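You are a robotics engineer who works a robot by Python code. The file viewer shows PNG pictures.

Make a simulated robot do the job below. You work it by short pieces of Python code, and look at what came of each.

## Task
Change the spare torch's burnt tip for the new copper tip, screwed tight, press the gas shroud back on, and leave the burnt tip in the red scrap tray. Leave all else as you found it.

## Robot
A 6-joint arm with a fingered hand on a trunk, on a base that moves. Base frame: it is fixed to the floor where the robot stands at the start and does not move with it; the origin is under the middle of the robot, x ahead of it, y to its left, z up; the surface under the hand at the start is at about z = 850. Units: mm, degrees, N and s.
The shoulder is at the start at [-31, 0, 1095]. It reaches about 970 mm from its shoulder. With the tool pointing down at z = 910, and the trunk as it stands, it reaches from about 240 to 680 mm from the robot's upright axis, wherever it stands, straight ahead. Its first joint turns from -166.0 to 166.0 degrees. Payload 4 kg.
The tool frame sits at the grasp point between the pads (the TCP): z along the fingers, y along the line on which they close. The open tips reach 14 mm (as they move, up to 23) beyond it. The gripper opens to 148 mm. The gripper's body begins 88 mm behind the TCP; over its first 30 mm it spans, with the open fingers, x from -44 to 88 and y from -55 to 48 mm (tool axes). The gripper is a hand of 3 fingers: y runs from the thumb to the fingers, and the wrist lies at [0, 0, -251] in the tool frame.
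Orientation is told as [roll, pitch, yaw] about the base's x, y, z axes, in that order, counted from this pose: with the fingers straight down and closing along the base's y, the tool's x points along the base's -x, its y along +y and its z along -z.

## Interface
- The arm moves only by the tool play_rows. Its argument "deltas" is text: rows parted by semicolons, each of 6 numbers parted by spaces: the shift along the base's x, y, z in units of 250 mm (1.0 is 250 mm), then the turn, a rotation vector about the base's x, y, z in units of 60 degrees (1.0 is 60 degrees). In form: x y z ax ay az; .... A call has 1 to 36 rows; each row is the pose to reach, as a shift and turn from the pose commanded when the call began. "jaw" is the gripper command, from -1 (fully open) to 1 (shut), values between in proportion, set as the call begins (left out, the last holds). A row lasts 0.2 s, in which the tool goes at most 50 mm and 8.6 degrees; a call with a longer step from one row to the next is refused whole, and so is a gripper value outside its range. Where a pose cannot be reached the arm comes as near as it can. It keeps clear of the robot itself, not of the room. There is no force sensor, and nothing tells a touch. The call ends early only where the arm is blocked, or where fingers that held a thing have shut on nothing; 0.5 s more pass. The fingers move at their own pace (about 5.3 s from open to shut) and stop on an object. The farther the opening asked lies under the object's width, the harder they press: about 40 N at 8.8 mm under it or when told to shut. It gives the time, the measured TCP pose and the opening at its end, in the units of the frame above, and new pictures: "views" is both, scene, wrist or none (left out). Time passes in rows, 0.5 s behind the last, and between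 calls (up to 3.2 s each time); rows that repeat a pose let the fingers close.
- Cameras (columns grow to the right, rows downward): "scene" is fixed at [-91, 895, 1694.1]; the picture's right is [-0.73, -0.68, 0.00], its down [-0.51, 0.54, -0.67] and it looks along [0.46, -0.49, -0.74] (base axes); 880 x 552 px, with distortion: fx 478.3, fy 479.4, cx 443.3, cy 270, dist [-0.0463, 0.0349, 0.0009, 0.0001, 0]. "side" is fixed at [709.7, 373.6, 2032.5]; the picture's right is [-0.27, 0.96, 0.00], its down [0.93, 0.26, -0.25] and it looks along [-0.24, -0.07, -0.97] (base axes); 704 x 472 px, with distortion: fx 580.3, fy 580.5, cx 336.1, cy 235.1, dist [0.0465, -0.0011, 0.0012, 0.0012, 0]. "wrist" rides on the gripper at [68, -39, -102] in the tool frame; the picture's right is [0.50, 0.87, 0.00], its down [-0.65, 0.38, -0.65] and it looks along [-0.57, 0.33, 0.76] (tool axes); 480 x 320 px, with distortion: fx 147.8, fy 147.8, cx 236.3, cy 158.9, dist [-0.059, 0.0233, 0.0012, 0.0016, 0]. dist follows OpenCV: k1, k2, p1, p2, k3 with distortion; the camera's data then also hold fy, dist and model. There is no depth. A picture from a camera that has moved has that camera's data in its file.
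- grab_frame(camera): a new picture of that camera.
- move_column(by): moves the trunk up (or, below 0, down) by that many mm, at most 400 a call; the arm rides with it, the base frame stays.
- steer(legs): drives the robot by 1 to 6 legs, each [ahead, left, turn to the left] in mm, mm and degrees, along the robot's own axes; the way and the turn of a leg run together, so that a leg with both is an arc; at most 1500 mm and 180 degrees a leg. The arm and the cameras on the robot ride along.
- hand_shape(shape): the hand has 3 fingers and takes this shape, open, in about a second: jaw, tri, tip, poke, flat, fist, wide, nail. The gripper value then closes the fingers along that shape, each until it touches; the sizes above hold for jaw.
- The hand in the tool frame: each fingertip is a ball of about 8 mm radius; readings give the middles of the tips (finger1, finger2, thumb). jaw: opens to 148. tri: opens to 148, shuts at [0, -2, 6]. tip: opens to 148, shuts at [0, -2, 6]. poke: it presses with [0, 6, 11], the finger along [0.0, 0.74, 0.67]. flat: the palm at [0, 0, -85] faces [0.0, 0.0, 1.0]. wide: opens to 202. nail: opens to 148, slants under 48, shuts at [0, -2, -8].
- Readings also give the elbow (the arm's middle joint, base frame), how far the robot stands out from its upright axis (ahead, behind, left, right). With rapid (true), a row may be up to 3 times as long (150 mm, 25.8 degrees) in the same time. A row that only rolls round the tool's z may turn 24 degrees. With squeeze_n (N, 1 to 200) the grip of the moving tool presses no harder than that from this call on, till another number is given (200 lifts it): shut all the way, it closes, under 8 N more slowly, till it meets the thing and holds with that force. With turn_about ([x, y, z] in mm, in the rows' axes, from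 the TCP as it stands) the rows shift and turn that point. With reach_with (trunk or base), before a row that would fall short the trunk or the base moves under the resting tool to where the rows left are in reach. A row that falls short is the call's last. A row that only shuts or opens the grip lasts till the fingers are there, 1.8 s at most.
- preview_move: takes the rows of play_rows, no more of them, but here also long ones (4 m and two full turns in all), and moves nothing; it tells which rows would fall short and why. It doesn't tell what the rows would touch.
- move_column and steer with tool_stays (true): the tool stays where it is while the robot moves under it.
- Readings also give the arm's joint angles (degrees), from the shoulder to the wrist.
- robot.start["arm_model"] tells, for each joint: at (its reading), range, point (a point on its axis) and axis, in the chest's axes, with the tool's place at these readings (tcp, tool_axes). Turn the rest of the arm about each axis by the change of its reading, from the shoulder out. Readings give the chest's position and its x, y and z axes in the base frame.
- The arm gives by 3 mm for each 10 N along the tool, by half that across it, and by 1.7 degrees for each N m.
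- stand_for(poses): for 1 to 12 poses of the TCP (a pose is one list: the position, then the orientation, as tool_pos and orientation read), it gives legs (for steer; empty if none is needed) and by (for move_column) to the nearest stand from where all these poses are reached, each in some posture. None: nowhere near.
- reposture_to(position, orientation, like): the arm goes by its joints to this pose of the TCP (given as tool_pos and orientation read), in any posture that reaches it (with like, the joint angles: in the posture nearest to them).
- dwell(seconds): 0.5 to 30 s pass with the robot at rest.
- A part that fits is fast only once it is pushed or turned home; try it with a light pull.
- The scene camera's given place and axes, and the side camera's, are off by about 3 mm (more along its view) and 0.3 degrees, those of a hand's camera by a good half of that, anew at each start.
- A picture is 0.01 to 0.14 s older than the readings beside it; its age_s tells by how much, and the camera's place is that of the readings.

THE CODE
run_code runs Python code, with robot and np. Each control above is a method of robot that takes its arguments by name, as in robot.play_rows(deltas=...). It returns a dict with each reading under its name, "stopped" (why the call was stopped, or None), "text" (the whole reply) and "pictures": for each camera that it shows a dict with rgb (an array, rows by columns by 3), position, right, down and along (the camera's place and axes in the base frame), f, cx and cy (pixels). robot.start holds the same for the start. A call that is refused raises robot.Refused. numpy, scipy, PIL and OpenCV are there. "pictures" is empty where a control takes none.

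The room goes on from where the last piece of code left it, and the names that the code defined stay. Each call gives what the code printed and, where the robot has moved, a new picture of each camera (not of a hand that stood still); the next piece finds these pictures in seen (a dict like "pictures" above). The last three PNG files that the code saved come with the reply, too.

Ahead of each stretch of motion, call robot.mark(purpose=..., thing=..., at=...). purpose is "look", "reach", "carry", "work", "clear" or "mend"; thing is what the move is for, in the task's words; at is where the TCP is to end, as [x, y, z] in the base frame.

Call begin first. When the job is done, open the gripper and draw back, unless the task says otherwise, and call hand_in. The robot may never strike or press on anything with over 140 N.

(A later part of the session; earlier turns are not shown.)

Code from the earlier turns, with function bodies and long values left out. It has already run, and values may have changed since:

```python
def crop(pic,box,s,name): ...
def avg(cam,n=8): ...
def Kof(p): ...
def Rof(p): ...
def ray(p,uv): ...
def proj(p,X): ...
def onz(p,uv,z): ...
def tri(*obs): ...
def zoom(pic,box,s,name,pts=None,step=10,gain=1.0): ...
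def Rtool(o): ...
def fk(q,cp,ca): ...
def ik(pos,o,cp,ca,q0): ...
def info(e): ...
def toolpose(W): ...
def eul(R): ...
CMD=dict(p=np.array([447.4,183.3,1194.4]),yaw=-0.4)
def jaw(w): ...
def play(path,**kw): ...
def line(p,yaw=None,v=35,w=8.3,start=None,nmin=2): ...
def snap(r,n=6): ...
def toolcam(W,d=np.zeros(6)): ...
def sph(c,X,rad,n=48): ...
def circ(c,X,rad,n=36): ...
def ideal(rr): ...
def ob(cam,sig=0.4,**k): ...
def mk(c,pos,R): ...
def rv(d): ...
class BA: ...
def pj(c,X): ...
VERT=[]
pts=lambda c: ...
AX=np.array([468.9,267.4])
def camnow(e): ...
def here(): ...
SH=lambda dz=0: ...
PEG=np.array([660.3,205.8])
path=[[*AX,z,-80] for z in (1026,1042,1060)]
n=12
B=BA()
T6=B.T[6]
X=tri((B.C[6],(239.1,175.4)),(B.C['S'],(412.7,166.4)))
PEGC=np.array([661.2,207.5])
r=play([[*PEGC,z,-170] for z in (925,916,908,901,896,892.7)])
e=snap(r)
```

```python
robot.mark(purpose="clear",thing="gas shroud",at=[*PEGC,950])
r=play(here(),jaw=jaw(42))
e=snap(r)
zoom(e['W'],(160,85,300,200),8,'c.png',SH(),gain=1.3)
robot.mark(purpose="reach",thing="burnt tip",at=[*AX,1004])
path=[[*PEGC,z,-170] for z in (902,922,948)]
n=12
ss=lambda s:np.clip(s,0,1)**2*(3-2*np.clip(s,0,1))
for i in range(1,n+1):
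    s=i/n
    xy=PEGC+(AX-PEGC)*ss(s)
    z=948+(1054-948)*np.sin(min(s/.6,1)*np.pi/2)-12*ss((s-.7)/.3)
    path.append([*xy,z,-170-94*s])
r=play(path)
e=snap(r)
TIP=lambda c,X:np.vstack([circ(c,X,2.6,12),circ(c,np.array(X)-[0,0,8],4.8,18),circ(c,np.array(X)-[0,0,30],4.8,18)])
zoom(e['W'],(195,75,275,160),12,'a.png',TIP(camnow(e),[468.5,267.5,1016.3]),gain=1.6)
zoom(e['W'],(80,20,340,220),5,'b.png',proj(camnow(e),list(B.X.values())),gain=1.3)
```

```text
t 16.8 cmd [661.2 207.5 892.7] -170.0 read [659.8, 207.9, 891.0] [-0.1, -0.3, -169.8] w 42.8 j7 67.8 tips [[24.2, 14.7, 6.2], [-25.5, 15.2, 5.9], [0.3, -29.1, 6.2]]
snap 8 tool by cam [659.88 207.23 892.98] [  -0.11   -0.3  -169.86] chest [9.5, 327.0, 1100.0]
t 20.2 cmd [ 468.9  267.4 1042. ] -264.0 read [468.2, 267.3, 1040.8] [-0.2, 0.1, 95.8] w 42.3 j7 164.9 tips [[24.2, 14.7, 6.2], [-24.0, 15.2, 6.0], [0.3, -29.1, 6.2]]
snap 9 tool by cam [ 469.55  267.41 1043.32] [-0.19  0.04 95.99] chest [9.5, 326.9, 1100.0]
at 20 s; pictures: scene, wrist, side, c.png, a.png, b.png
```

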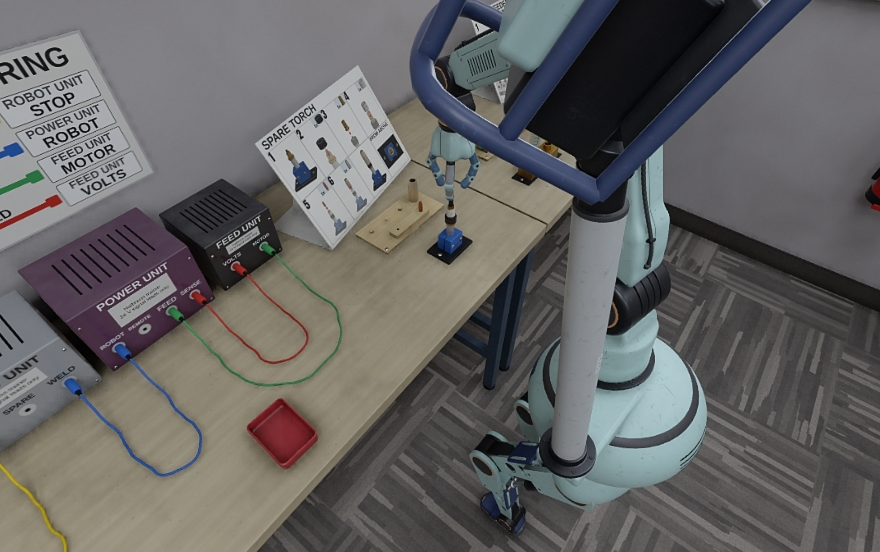

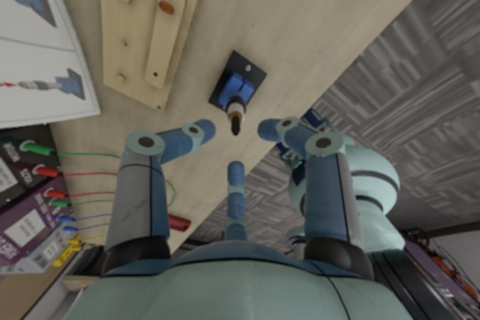

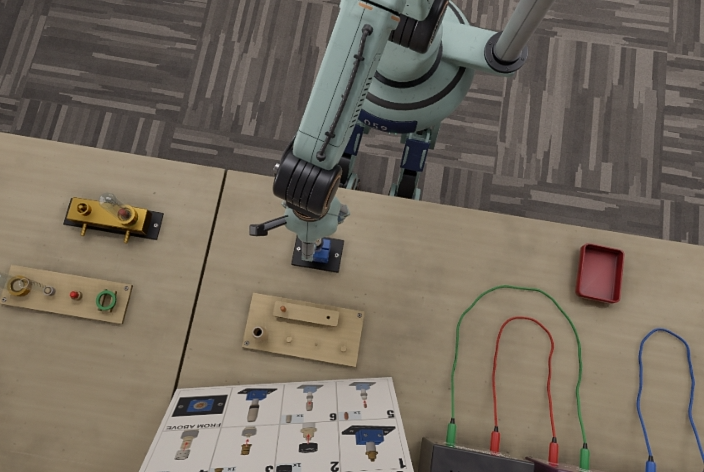

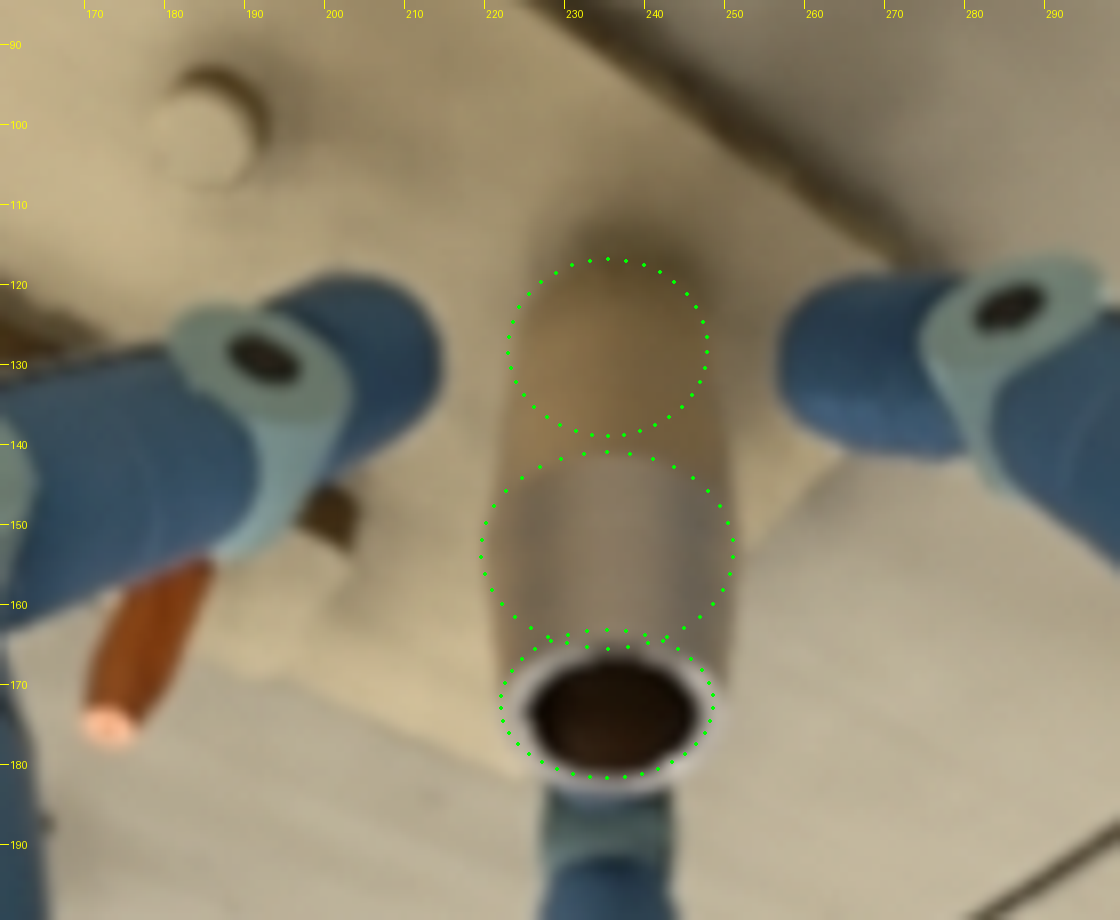

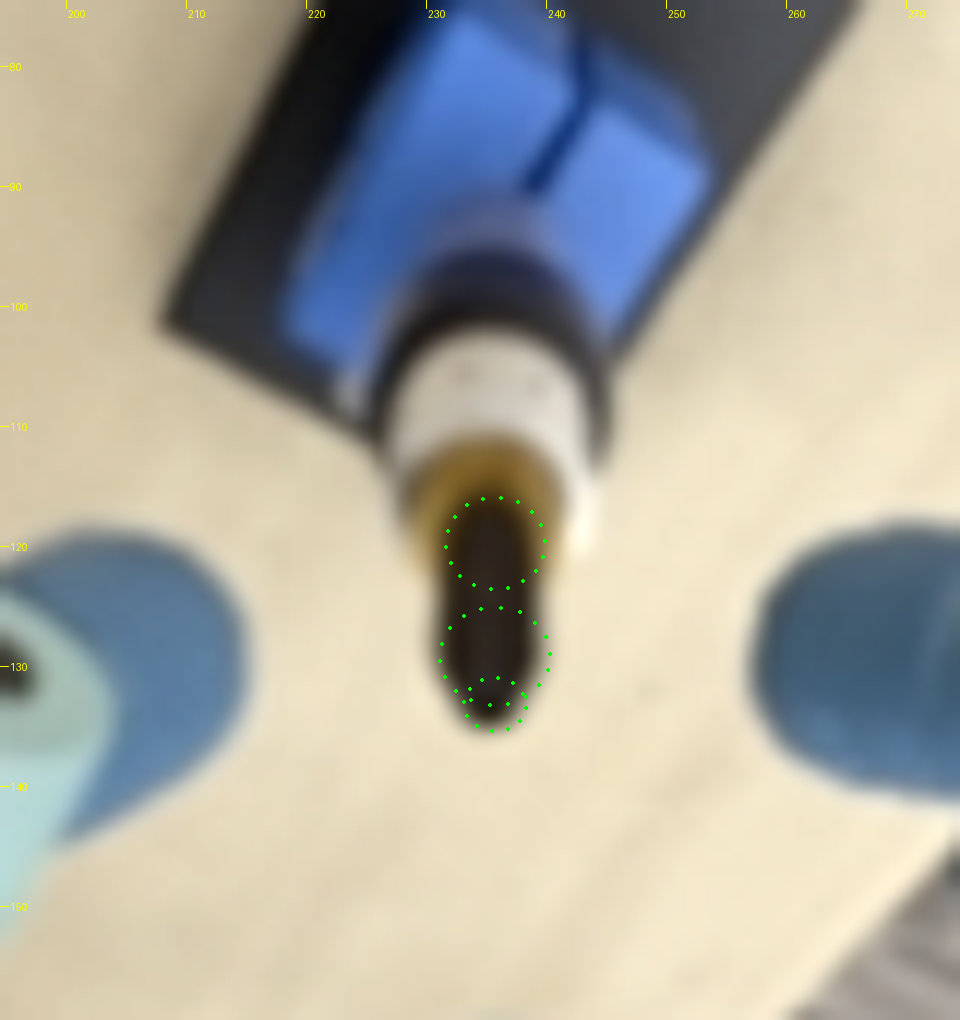

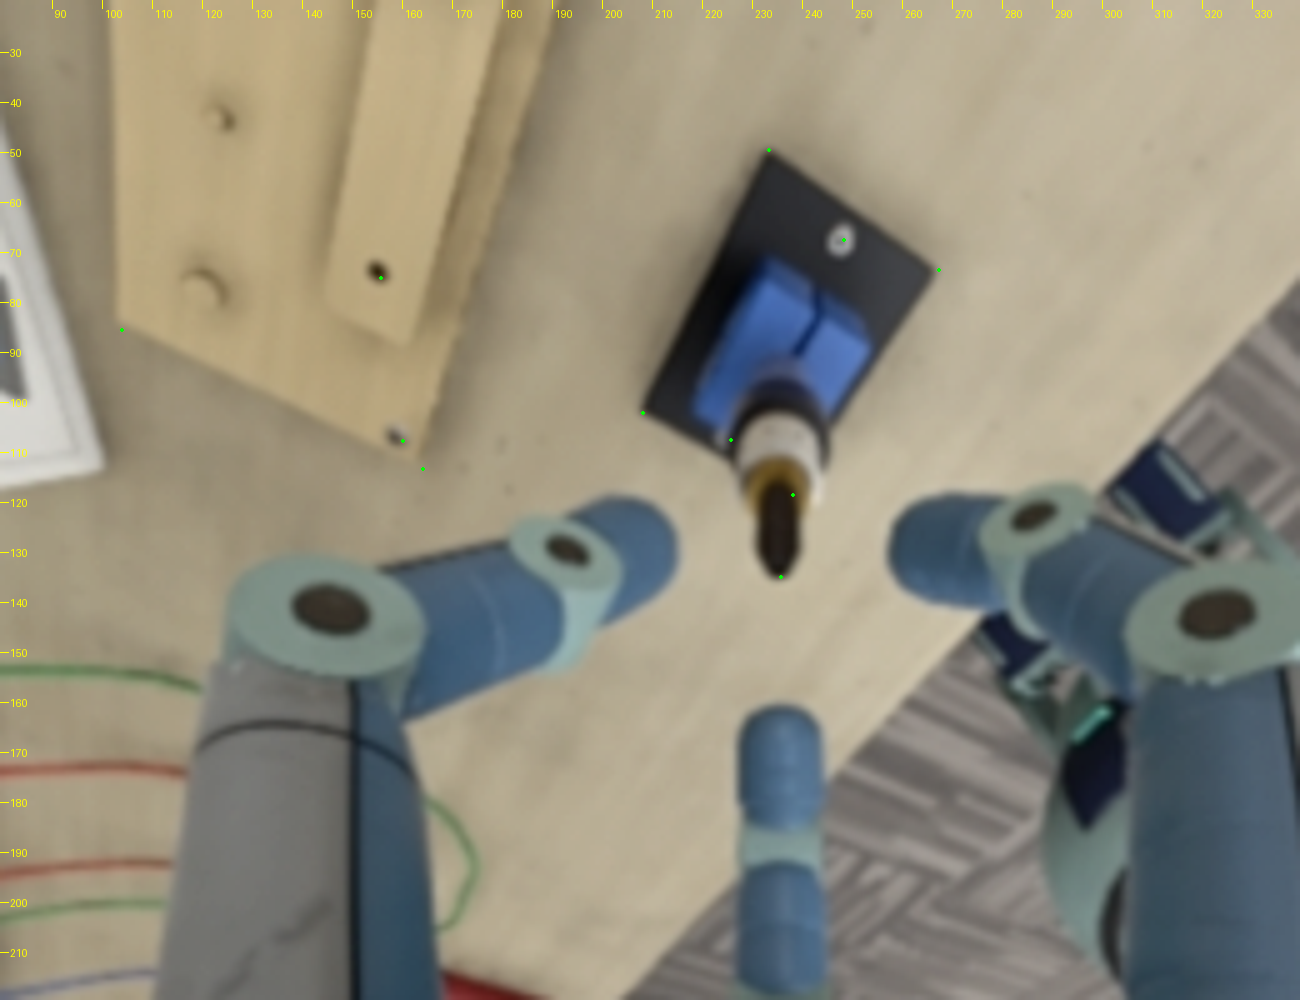

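```python
ob(8,tip=(173.1,175.2))
ob(9,sR=(247.6,67.4),hole=(155.1,73.9),bs1=(159.2,106.6))
ob(9,.7,pD=(233.2,49.2),pB=(267.2,73.2),pC=(207.6,101.6),b2=(102.9,84),otip=(235.3,133))
ob(6,.5,bs1=(48.5,70));ob(6,.7,otip=(46,297.4));ob('S',.6,otip=(450.7,194.2))
VERT.append(('top','otip'))
B=BA()
robot.mark(purpose="reach",thing="burnt tip",at=[*AX,1004.5])
r=play([[*AX,z,-264] for z in (1034,1021,1010,1004.5)],jaw=jaw(20))
e=snap(r)
TT=lambda dz=0:np.vstack([circ(B.C['T'],[0,0,-11.8+dz],2.6,12),circ(B.C['T'],[0,0,-3.8+dz],4.8,18),circ(B.C['T'],[0,0,18.2+dz],4.8,18)])
zoom(e['W'],(195,95,275,175),12,'a.png',TT(),gain=1.6)
r=play(here(),jaw=1,squeeze_n=40)
e=snap(r)
zoom(e['W'],(195,95,275,175),12,'b.png',TT(),gain=1.6)
zoom(e['S'],(415,160,490,235),12,'c.png',gain=1.3)
```

```text
S [ 0.12  0.04 -0.18 -0.15  0.36  0.03] D [ 1.19  0.79 -0.43  0.08 -0.23 -0.22] W [-1.17  0.64 -0.9  -0.32 -0.06 -0.28  1.06]
snap 0 [ 377.62 -141.94 1193.77] [-0.05 -0.05  0.  ] cmd None
snap 1 [ 447.26  182.72 1194.69] [-0.1  -0.05 -0.32] cmd None
snap 2 [ 466.9   264.27 1046.46] [ -0.27  -0.05 -80.11] cmd [ 467.  265. 1048.  -80.]
snap 3 [468.93 267.2  990.49] [ -0.2   -0.02 -80.05] cmd [468.9 267.4 990.  -80. ]
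snap 6 [659.8  203.95 931.67] [  -0.09   -0.32 -169.93] cmd [ 660.3  205.8  932.  -170. ]
snap 8 [659.78 207.26 892.14] [  -0.11   -0.3  -169.82] cmd [ 661.2  207.5  892.7 -170. ]
snap 9 [ 468.57  267.49 1042.13] [-0.18  0.04 95.96] cmd [ 468.9  267.4 1042.  -264. ]
top [ 468.71  267.59 1019.31] +- [0.38 0.36 0.73]
sL [464.9  307.45 859.67] +- [0.49 0.45 0.97]
hole [593.9  324.75 871.32] +- [0.5  0.45 0.85]
bs1 [571.69 383.89 860.35] +- [0.56 0.51 0.86]
bs2 [684.05 182.28 860.26] +- [0.56 0.59 0.9 ]
pA [430.39 313.26 856.57] +- [0.65 0.6  1.04]
pB [439.33 215.11 856.59] +- [0.64 0.66 1.05]
pC [498.28 319.73 856.57] +- [0.65 0.58 1.03]
tip [603.16 235.92 901.4 ] +- [0.71 0.57 0.92]
peg [660.77 205.99 878.39] +- [0.66 0.69 1.35]
b1 [561.33 391.4  859.11] +- [0.92 0.71 1.24]
b2 [671.46 402.58 859.13] +- [0.98 0.79 1.22]
b3 [584.69 163.97 859.13] +- [1.05 1.04 1.25]
sR [472.47 227.77 859.66] +- [0.54 0.51 1.05]
pD [507.02 221.95 856.58] +- [0.8  0.77 1.06]
b4 [693.78 175.2  859.12] +- [0.84 1.   1.26]
otip [ 468.7   267.58 1015.96] +- [0.41 0.39 0.85]
rms 0.3590267168584418 []
t 21.4 cmd [ 468.9  267.4 1004.5] -264.0 read [467.9, 266.5, 1006.5] [-0.1, 0.1, 95.9] w 20.3 j7 164.5 tips [[7.6, 4.8, 2.0], [-9.7, 4.6, 2.1], [-0.2, -11.9, 2.5]]
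snap 10 tool by cam [ 467.52  267.59 1008.49] [-0.11  0.03 96.15] chest [9.3, 327.1, 1100.0]
t 22.2 cmd [ 468.9  267.4 1004.5] -264.0 read [468.1, 266.3, 1006.0] [-0.1, 0.1, 95.9] w 20.1 j7 164.6 tips [[7.0, 5.3, 0.2], [-9.7, 4.6, 2.1], [0.0, -10.4, 1.6]]
snap 11 tool by cam [ 467.74  267.51 1008.  ] [-0.1   0.03 96.13] chest [9.4, 326.9, 1100.0]
at 22 s; pictures: scene, wrist, side, a.png, b.png, c.png
```

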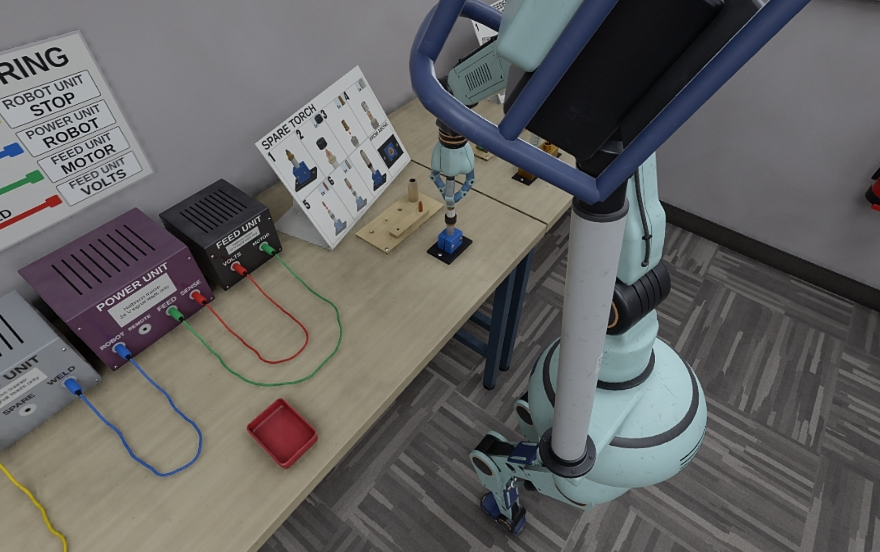

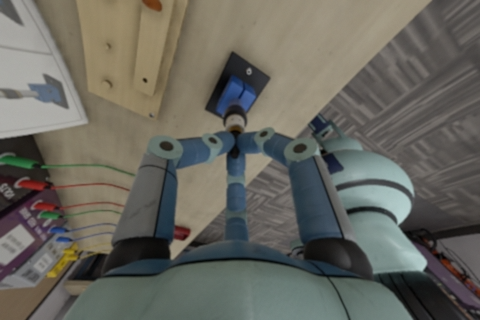

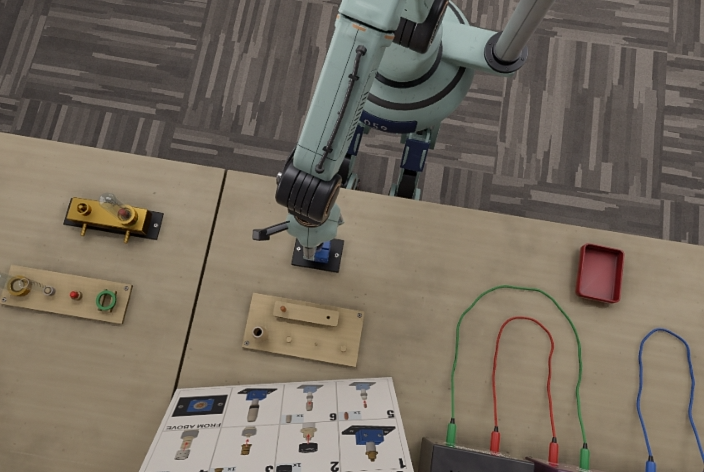

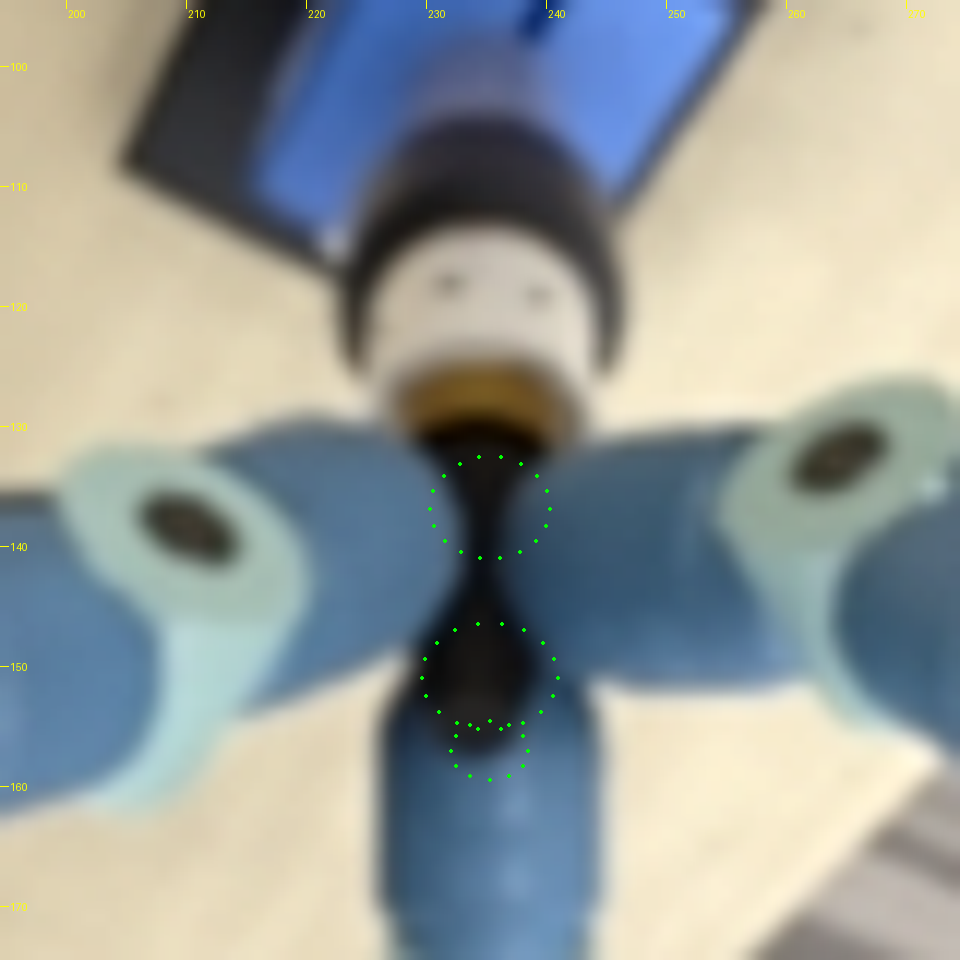

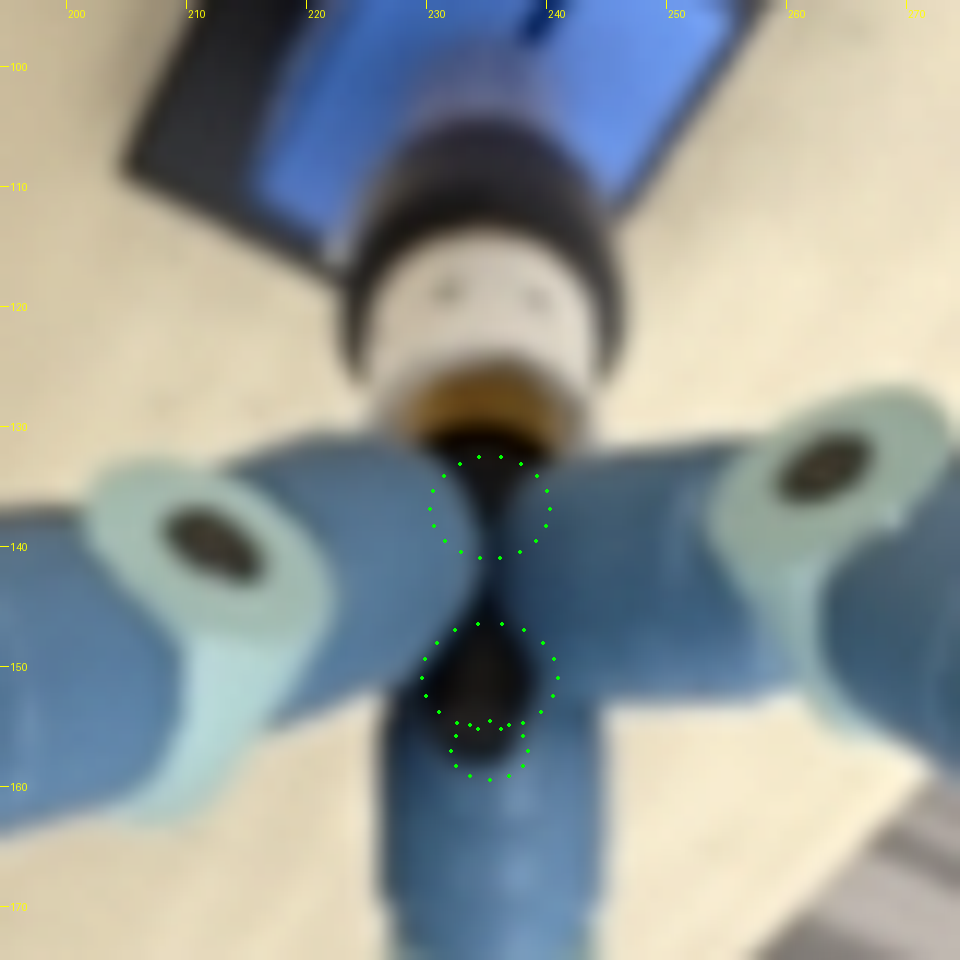

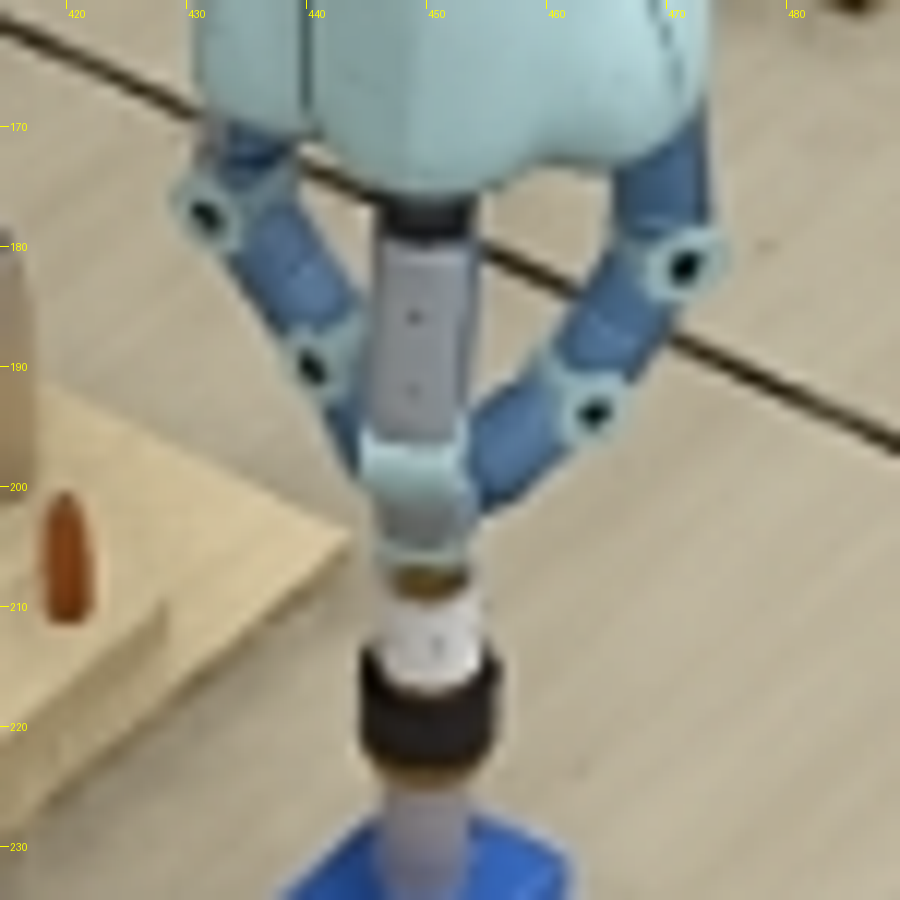

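```python
def roll(y1,first=(),step=23.5,p=None):
    p=CMD['p'] if p is None else p
    y=CMD['yaw'];sg=np.sign(y1-y);out=[]
    for d in first: y+=sg*d;out.append([*p,y])
    n=int(np.ceil(abs(y1-y)/step))
    return out+[[*p,y+(y1-y)*(i+1)/n] for i in range(n)]
robot.mark(purpose="work",thing="burnt tip",at=[*AX,1007])
path=roll(66,first=(4,8,14),p=[*AX,1007]);path[0][2]=1005.8
r=play(path)
e=snap(r)
zoom(e['W'],(195,95,275,175),12,'b.png',TT(2.5),gain=1.6)
zoom(e['S'],(415,160,490,235),12,'c.png',gain=1.3)
```

```text
t 25.9 cmd [ 468.9  267.4 1007. ] 66.0 read [472.9, 266.9, 1007.1] [-0.4, 0.0, 66.2] w 1.0 j7 -165.5 tips [[-18.2, 5.5, -4.9], [-10.0, -16.0, 1.7], [-0.1, -6.3, 2.7]]
snap 12 tool by cam [ 472.69  266.84 1007.51] [-0.34  0.05 66.46] chest [10.9, 327.3, 1100.1]
at 26 s; pictures: scene, wrist, side, b.png, c.png
```

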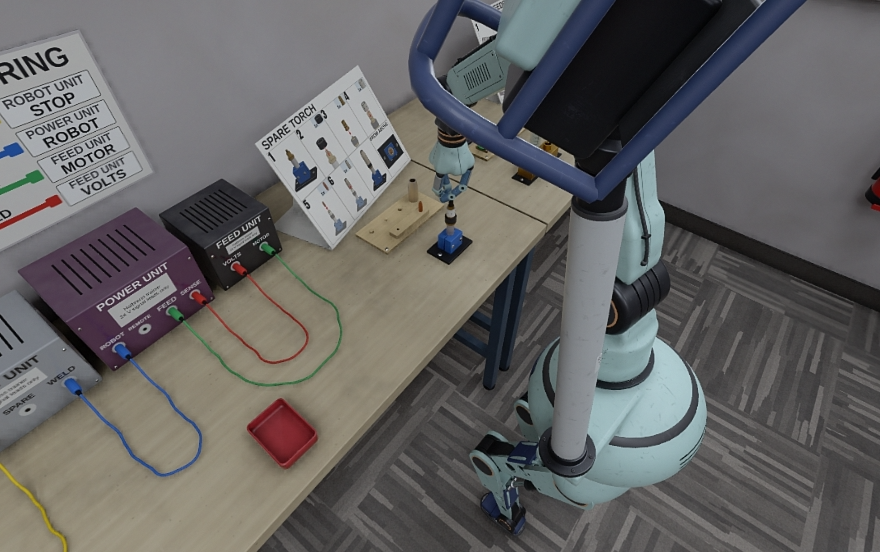

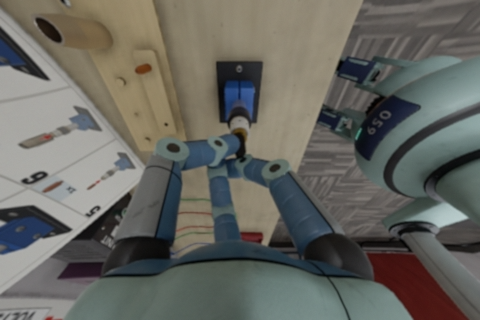

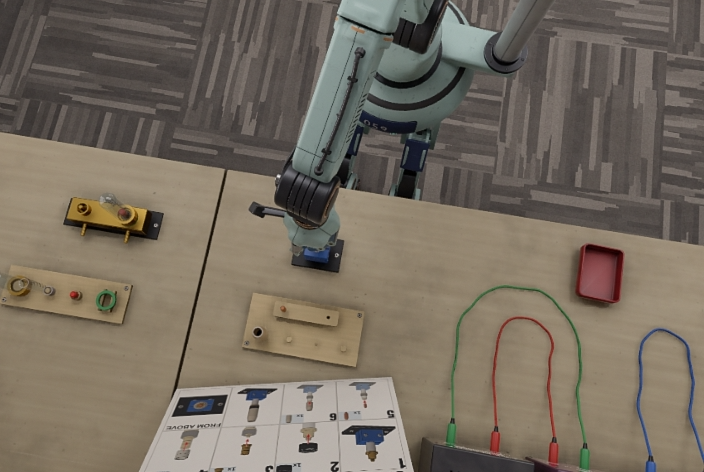

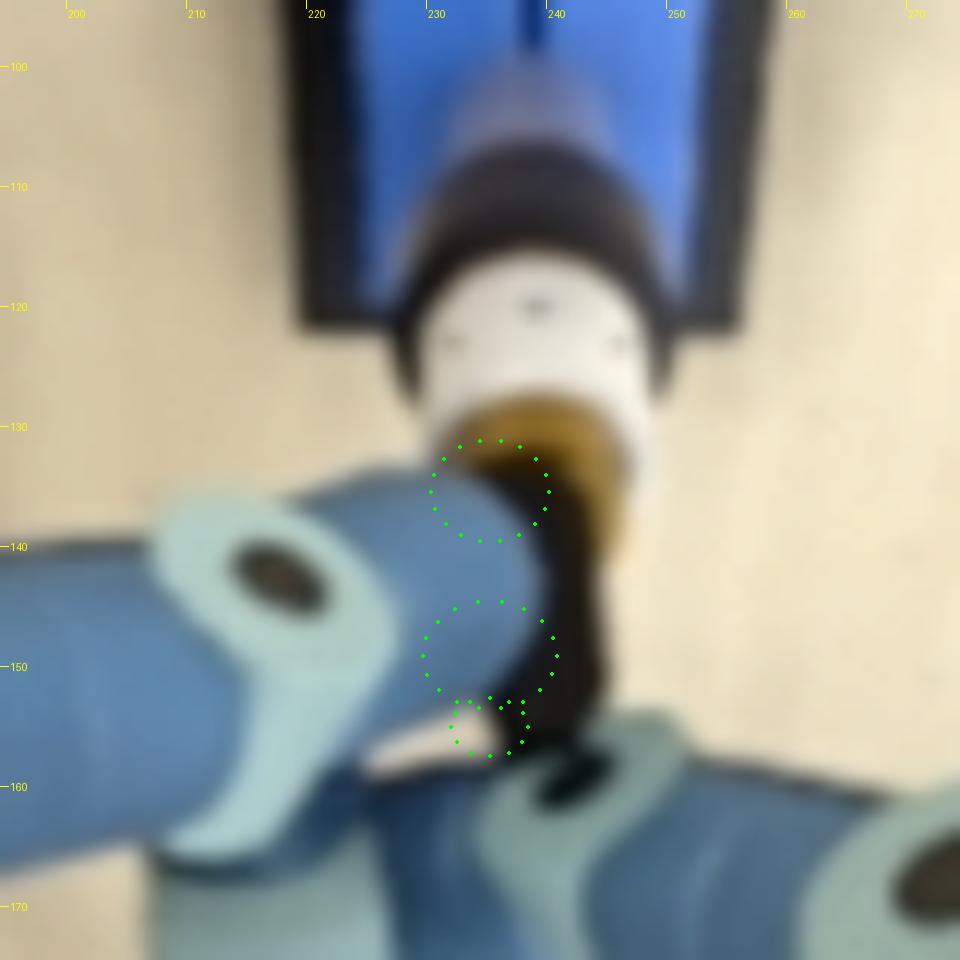

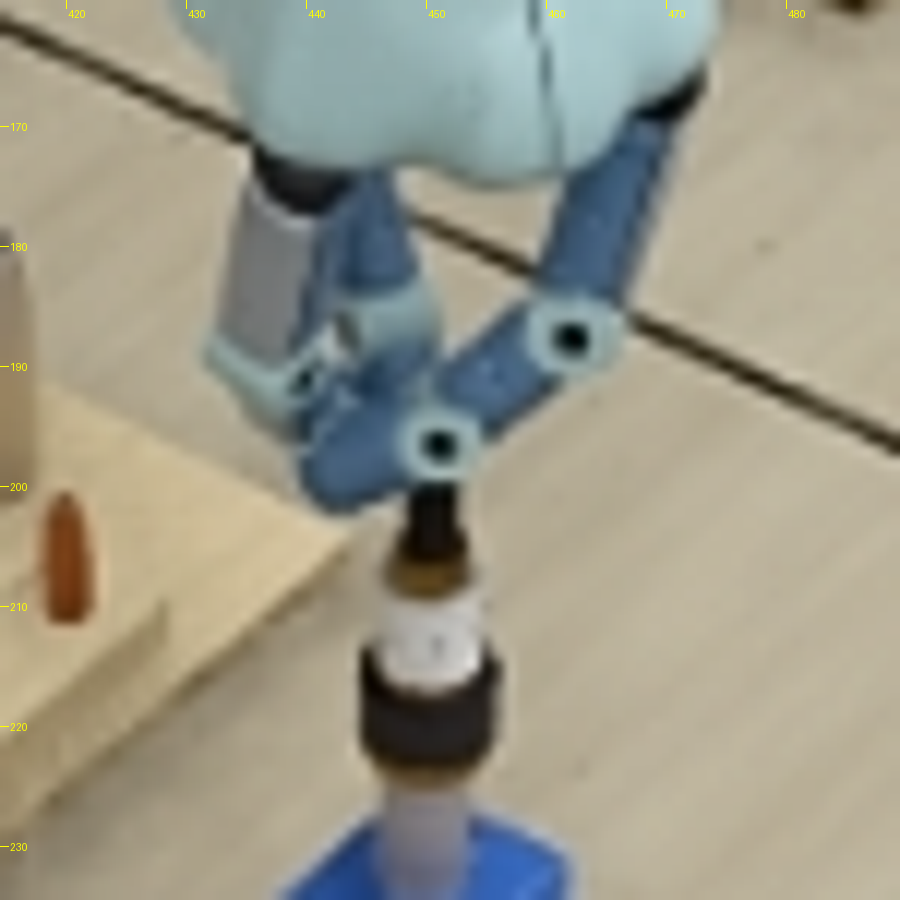

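```python
robot.mark(purpose="mend",thing="burnt tip",at=[*AX,1007])
r=play(here(),jaw=jaw(32))
e=snap(r,10)
print(r['text'])
zoom(e['W'],(195,95,275,175),12,'b.png',TT(2.5),gain=1.6)
zoom(e['S'],(415,160,490,235),12,'c.png',gain=1.3)
```

```text
t 27.0 cmd [ 468.9  267.4 1007. ] 66.0 read [468.3, 267.2, 1005.8] [-0.2, -0.1, 66.1] w 33.1 j7 -165.4 tips [[23.5, 13.3, 6.5], [-19.4, 11.8, 5.8], [-0.9, -23.7, 5.8]]
snap 13 tool by cam [ 468.61  265.21 1006.24] [-0.15  0.06 66.21] chest [8.1, 328.1, 1101.2]
time: 27.0
tool_pos: [468.3, 267.2, 1005.8]
orientation: [-0.2, -0.1, 66.1]
gripper_width: 33.1
shape: jaw
fingertips: [[23.5, 13.3, 6.5], [-19.4, 11.8, 5.8], [-0.9, -23.7, 5.8]]
joint angles: [8.0, 7.1, 0.0, 112.9, 1.5, 50.9, -165.4]
elbow: [174.5, 312.7, 1444.8]
joints allow a turn about the tool's z of: [330.0, 0.0]
trunk travel left (down, up): [-247.0, 70.0]
robot x, y, heading: [70.2, 320.4, -0.4]
stands out: [463.0, 294.0, 391.0, 260.0]
chest position: [8.1, 328.1, 1101.2]
chest axes: [[0.9877, -0.0071, -0.156], [0.0072, 1.0, -0.0001], [0.156, -0.001, 0.9878]]
at 27 s; pictures: scene, wrist, side, b.png, c.png
```

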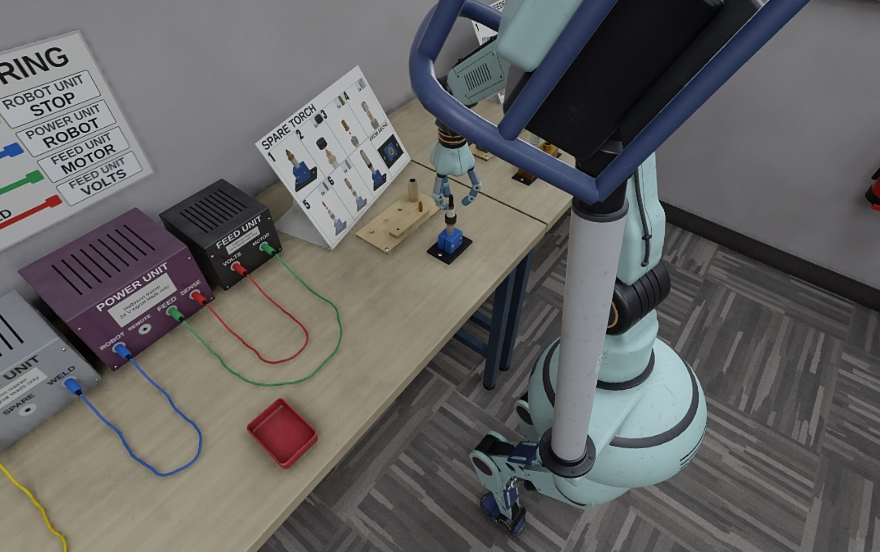

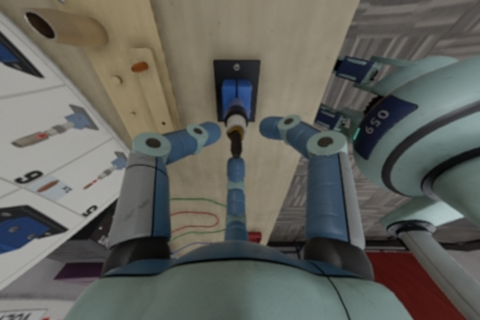

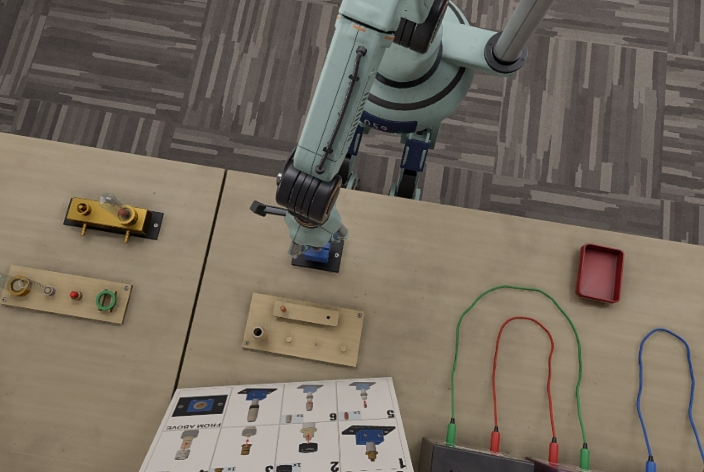

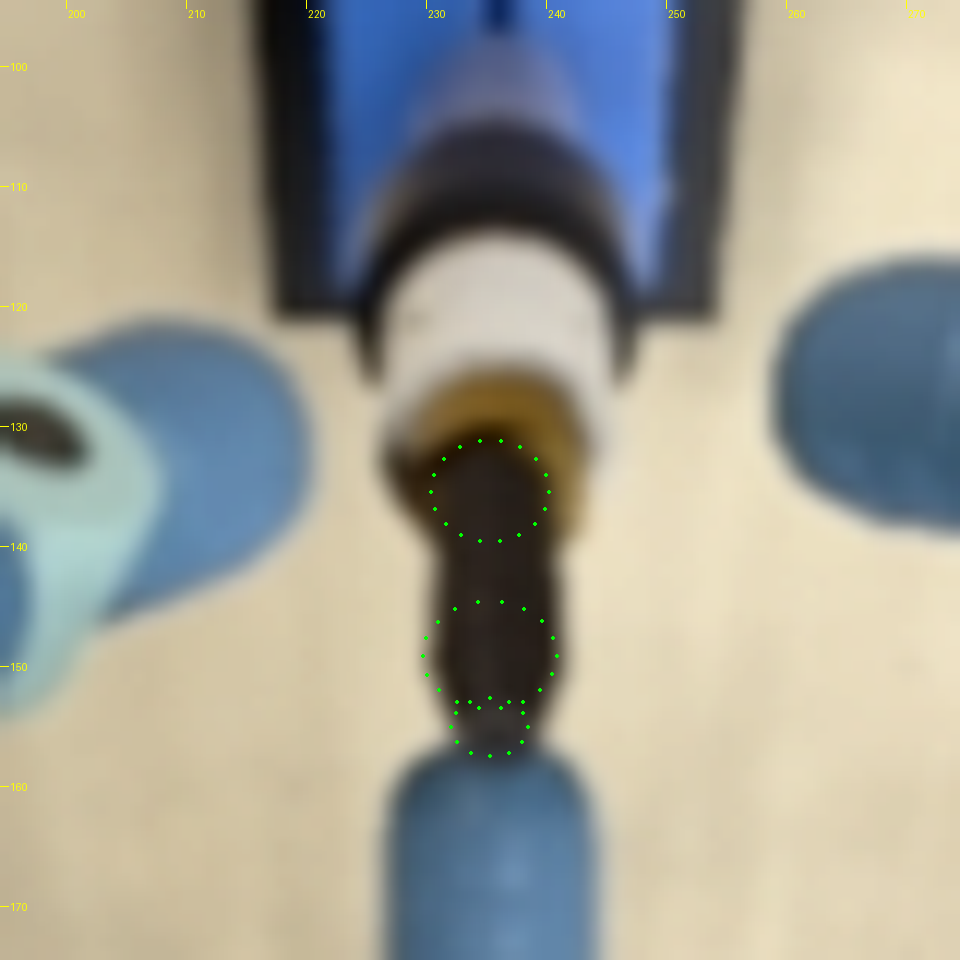

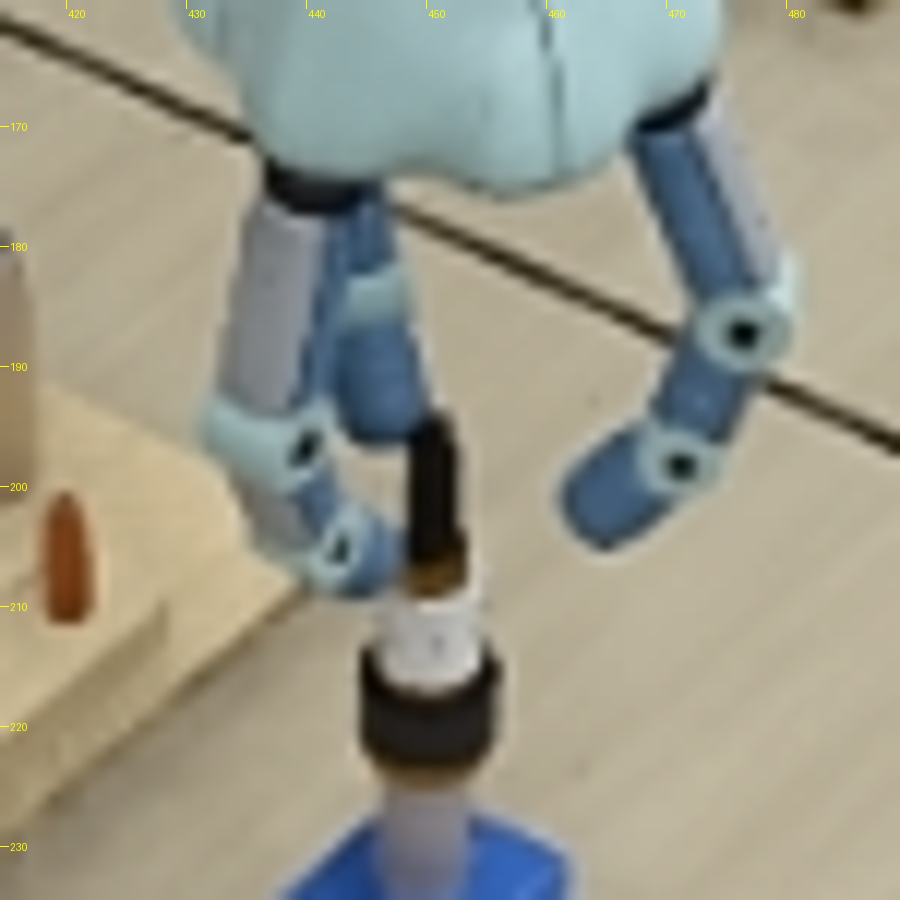

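```python
def fing(r):
    out=[]
    for t,a in zip(r['fingertips'],(30,150,270)):
        a=np.radians(a);out.append((t[0]*np.cos(a)+t[1]*np.sin(a),-t[0]*np.sin(a)+t[1]*np.cos(a),t[2]))
    out=np.array(out);print('  radial',out[:,0],'lateral',out[:,1],'z',out[:,2],'means',out.mean(0));return out
robot.mark(purpose="reach",thing="burnt tip",at=[*AX,1002])
path=roll(-264,first=(8,),p=[*AX,1002])
r=play(path);fing(r)
e=snap(r)
zoom(e['W'],(195,95,275,175),12,'a.png',TT(-2.5),gain=1.6)
r=play(here(),jaw=1,squeeze_n=16);fing(r)
e=snap(r)
zoom(e['W'],(195,95,275,175),12,'b.png',TT(-2.5),gain=1.6)
```

```text
t 30.5 cmd [ 468.9  267.4 1002. ] -264.0 read [467.3, 267.4, 1001.7] [0.1, -0.2, 95.8] w 32.0 j7 164.6 tips [[20.9, 12.2, 5.6], [-19.4, 11.8, 5.8], [-0.9, -23.7, 5.8]]
  radial [24.2 22.7 23.7] lateral [ 0.12 -0.52 -0.9 ] z [5.6 5.8 5.8] means [23.53 -0.43  5.73]
snap 14 tool by cam [ 468.94  266.83 1002.34] [ 0.13 -0.3  95.88] chest [8.2, 327.9, 1101.2]
t 32.2 cmd [ 468.9  267.4 1002. ] -264.0 read [467.7, 267.6, 1001.2] [0.2, -0.3, 96.1] w 7.0 j7 164.4 tips [[9.5, 4.8, 5.0], [-9.1, 5.7, 6.2], [-0.6, -11.8, 5.9]]
  radial [10.63 10.73 11.8 ] lateral [-0.59 -0.39 -0.6 ] z [5.  6.2 5.9] means [11.05 -0.53  5.7 ]
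snap 15 tool by cam [ 469.    266.54 1002.69] [ 0.15 -0.15 96.18] chest [8.4, 328.0, 1101.2]
at 32 s; pictures: scene, wrist, side, a.png, b.png
```

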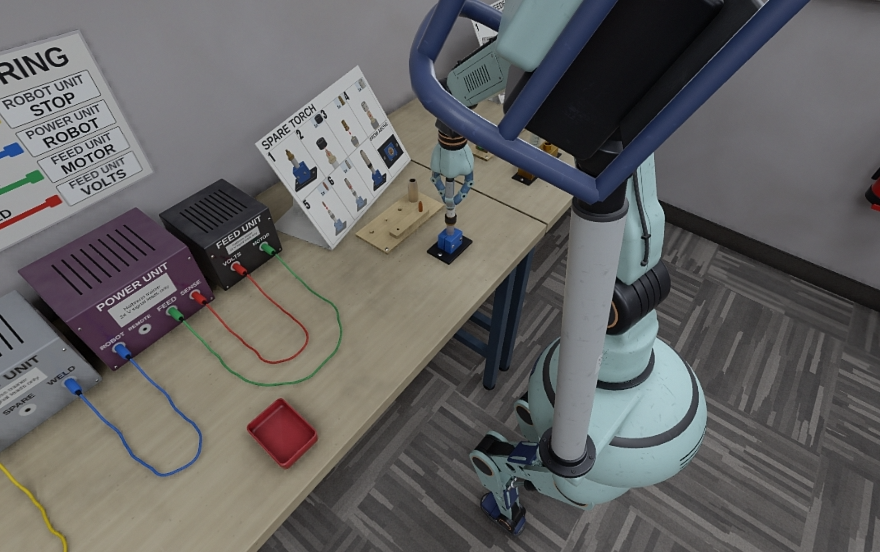

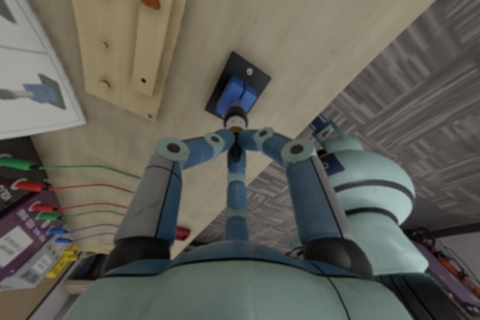

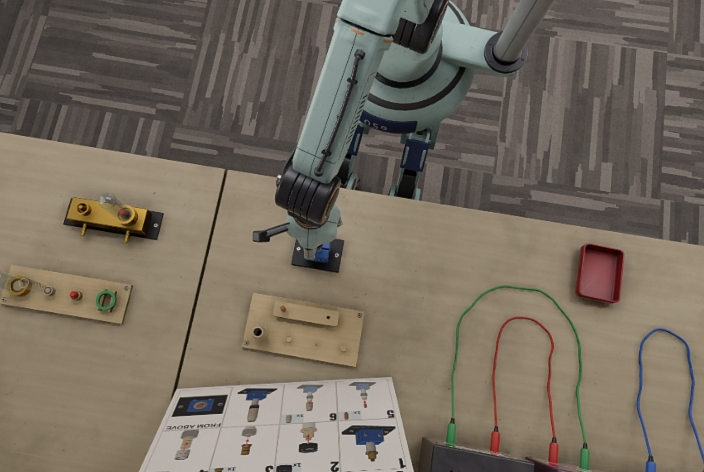

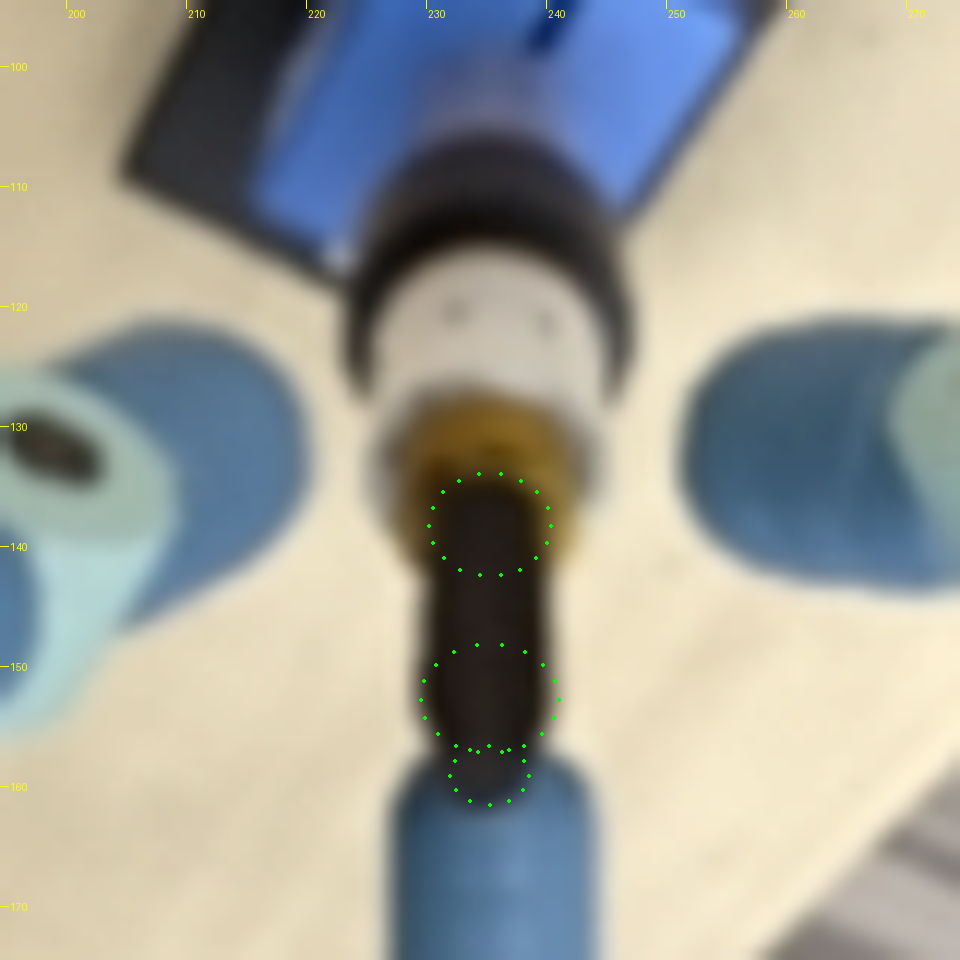

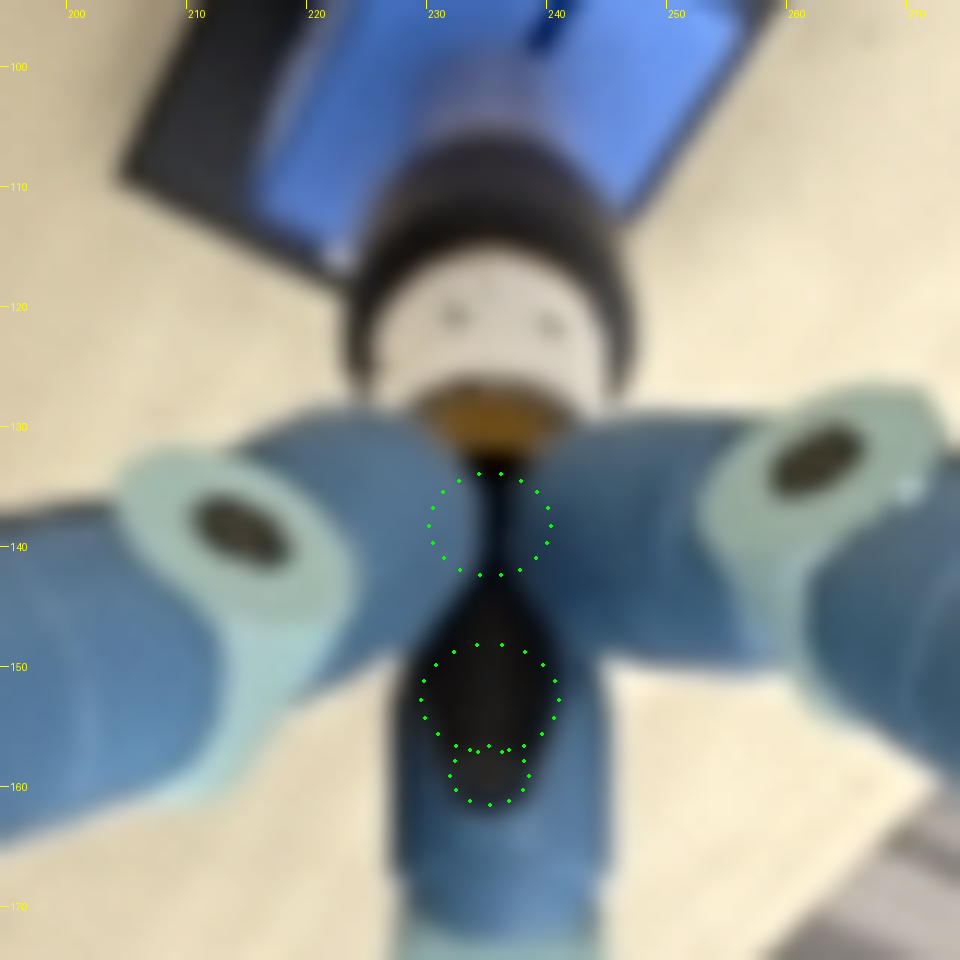

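```python
from scipy import ndimage as ndi
def discs(e):
    a=e['W']['rgb'].astype(float);g=a[...,1]
    th=ndi.grey_closing(g,size=(13,13))-g
    out=[]
    for (u,v) in ((214.6,138.8),(262.5,133)):
        m=(a[...,1]-a[...,2]>-6)*th
        m=ndi.gaussian_filter(m,1.5);u0,v0=int(u)-7,int(v)-8
        w=m[v0:v0+17,u0:u0+15];iy,ix=np.unravel_index(w.argmax(),w.shape);U,V=u0+ix,v0+iy
        w=th[V-5:V+6,U-6:U+7];w=np.clip(w-.5*w[5,6],0,None);lab,_=ndi.label(w>0);w=w*(lab==lab[5,6]);cy,cx=ndi.center_of_mass(w);out.append((U-6+cx,V-5+cy))
    out=np.array(out);print('  discs',out.ravel(),'twist px',round(out[1,1]-out[0,1],2));return out
discs(e)
robot.mark(purpose="work",thing="burnt tip",at=[*AX,1002])
r=play(roll(-224,step=10));fing(r)
e=snap(r,4);discs(e)
zoom(e['W'],(195,95,275,175),12,'b.png',TT(-2.5),gain=1.6)
```

```text
discs [214.6  138.85 262.6  132.99] twist px -5.86
t 33.5 cmd [ 468.9  267.4 1002. ] -224.0 read [469.2, 266.7, 1001.2] [0.2, -0.2, 135.9] w 6.1 j7 124.5 tips [[5.4, 7.1, 5.1], [-10.2, 3.6, 6.1], [-0.2, -9.8, 5.9]]
  radial [ 8.23 10.63  9.8 ] lateral [ 3.45  1.98 -0.2 ] z [5.1 6.1 5.9] means [9.55 1.74 5.7 ]
snap 16 tool by cam [ 468.17  265.48 1001.27] [  0.28  -0.15 136.21] chest [9.8, 326.7, 1101.0]
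  discs [215.05 139.14 262.46 136.02] twist px -3.12
at 33 s; pictures: scene, wrist, side, b.png
```

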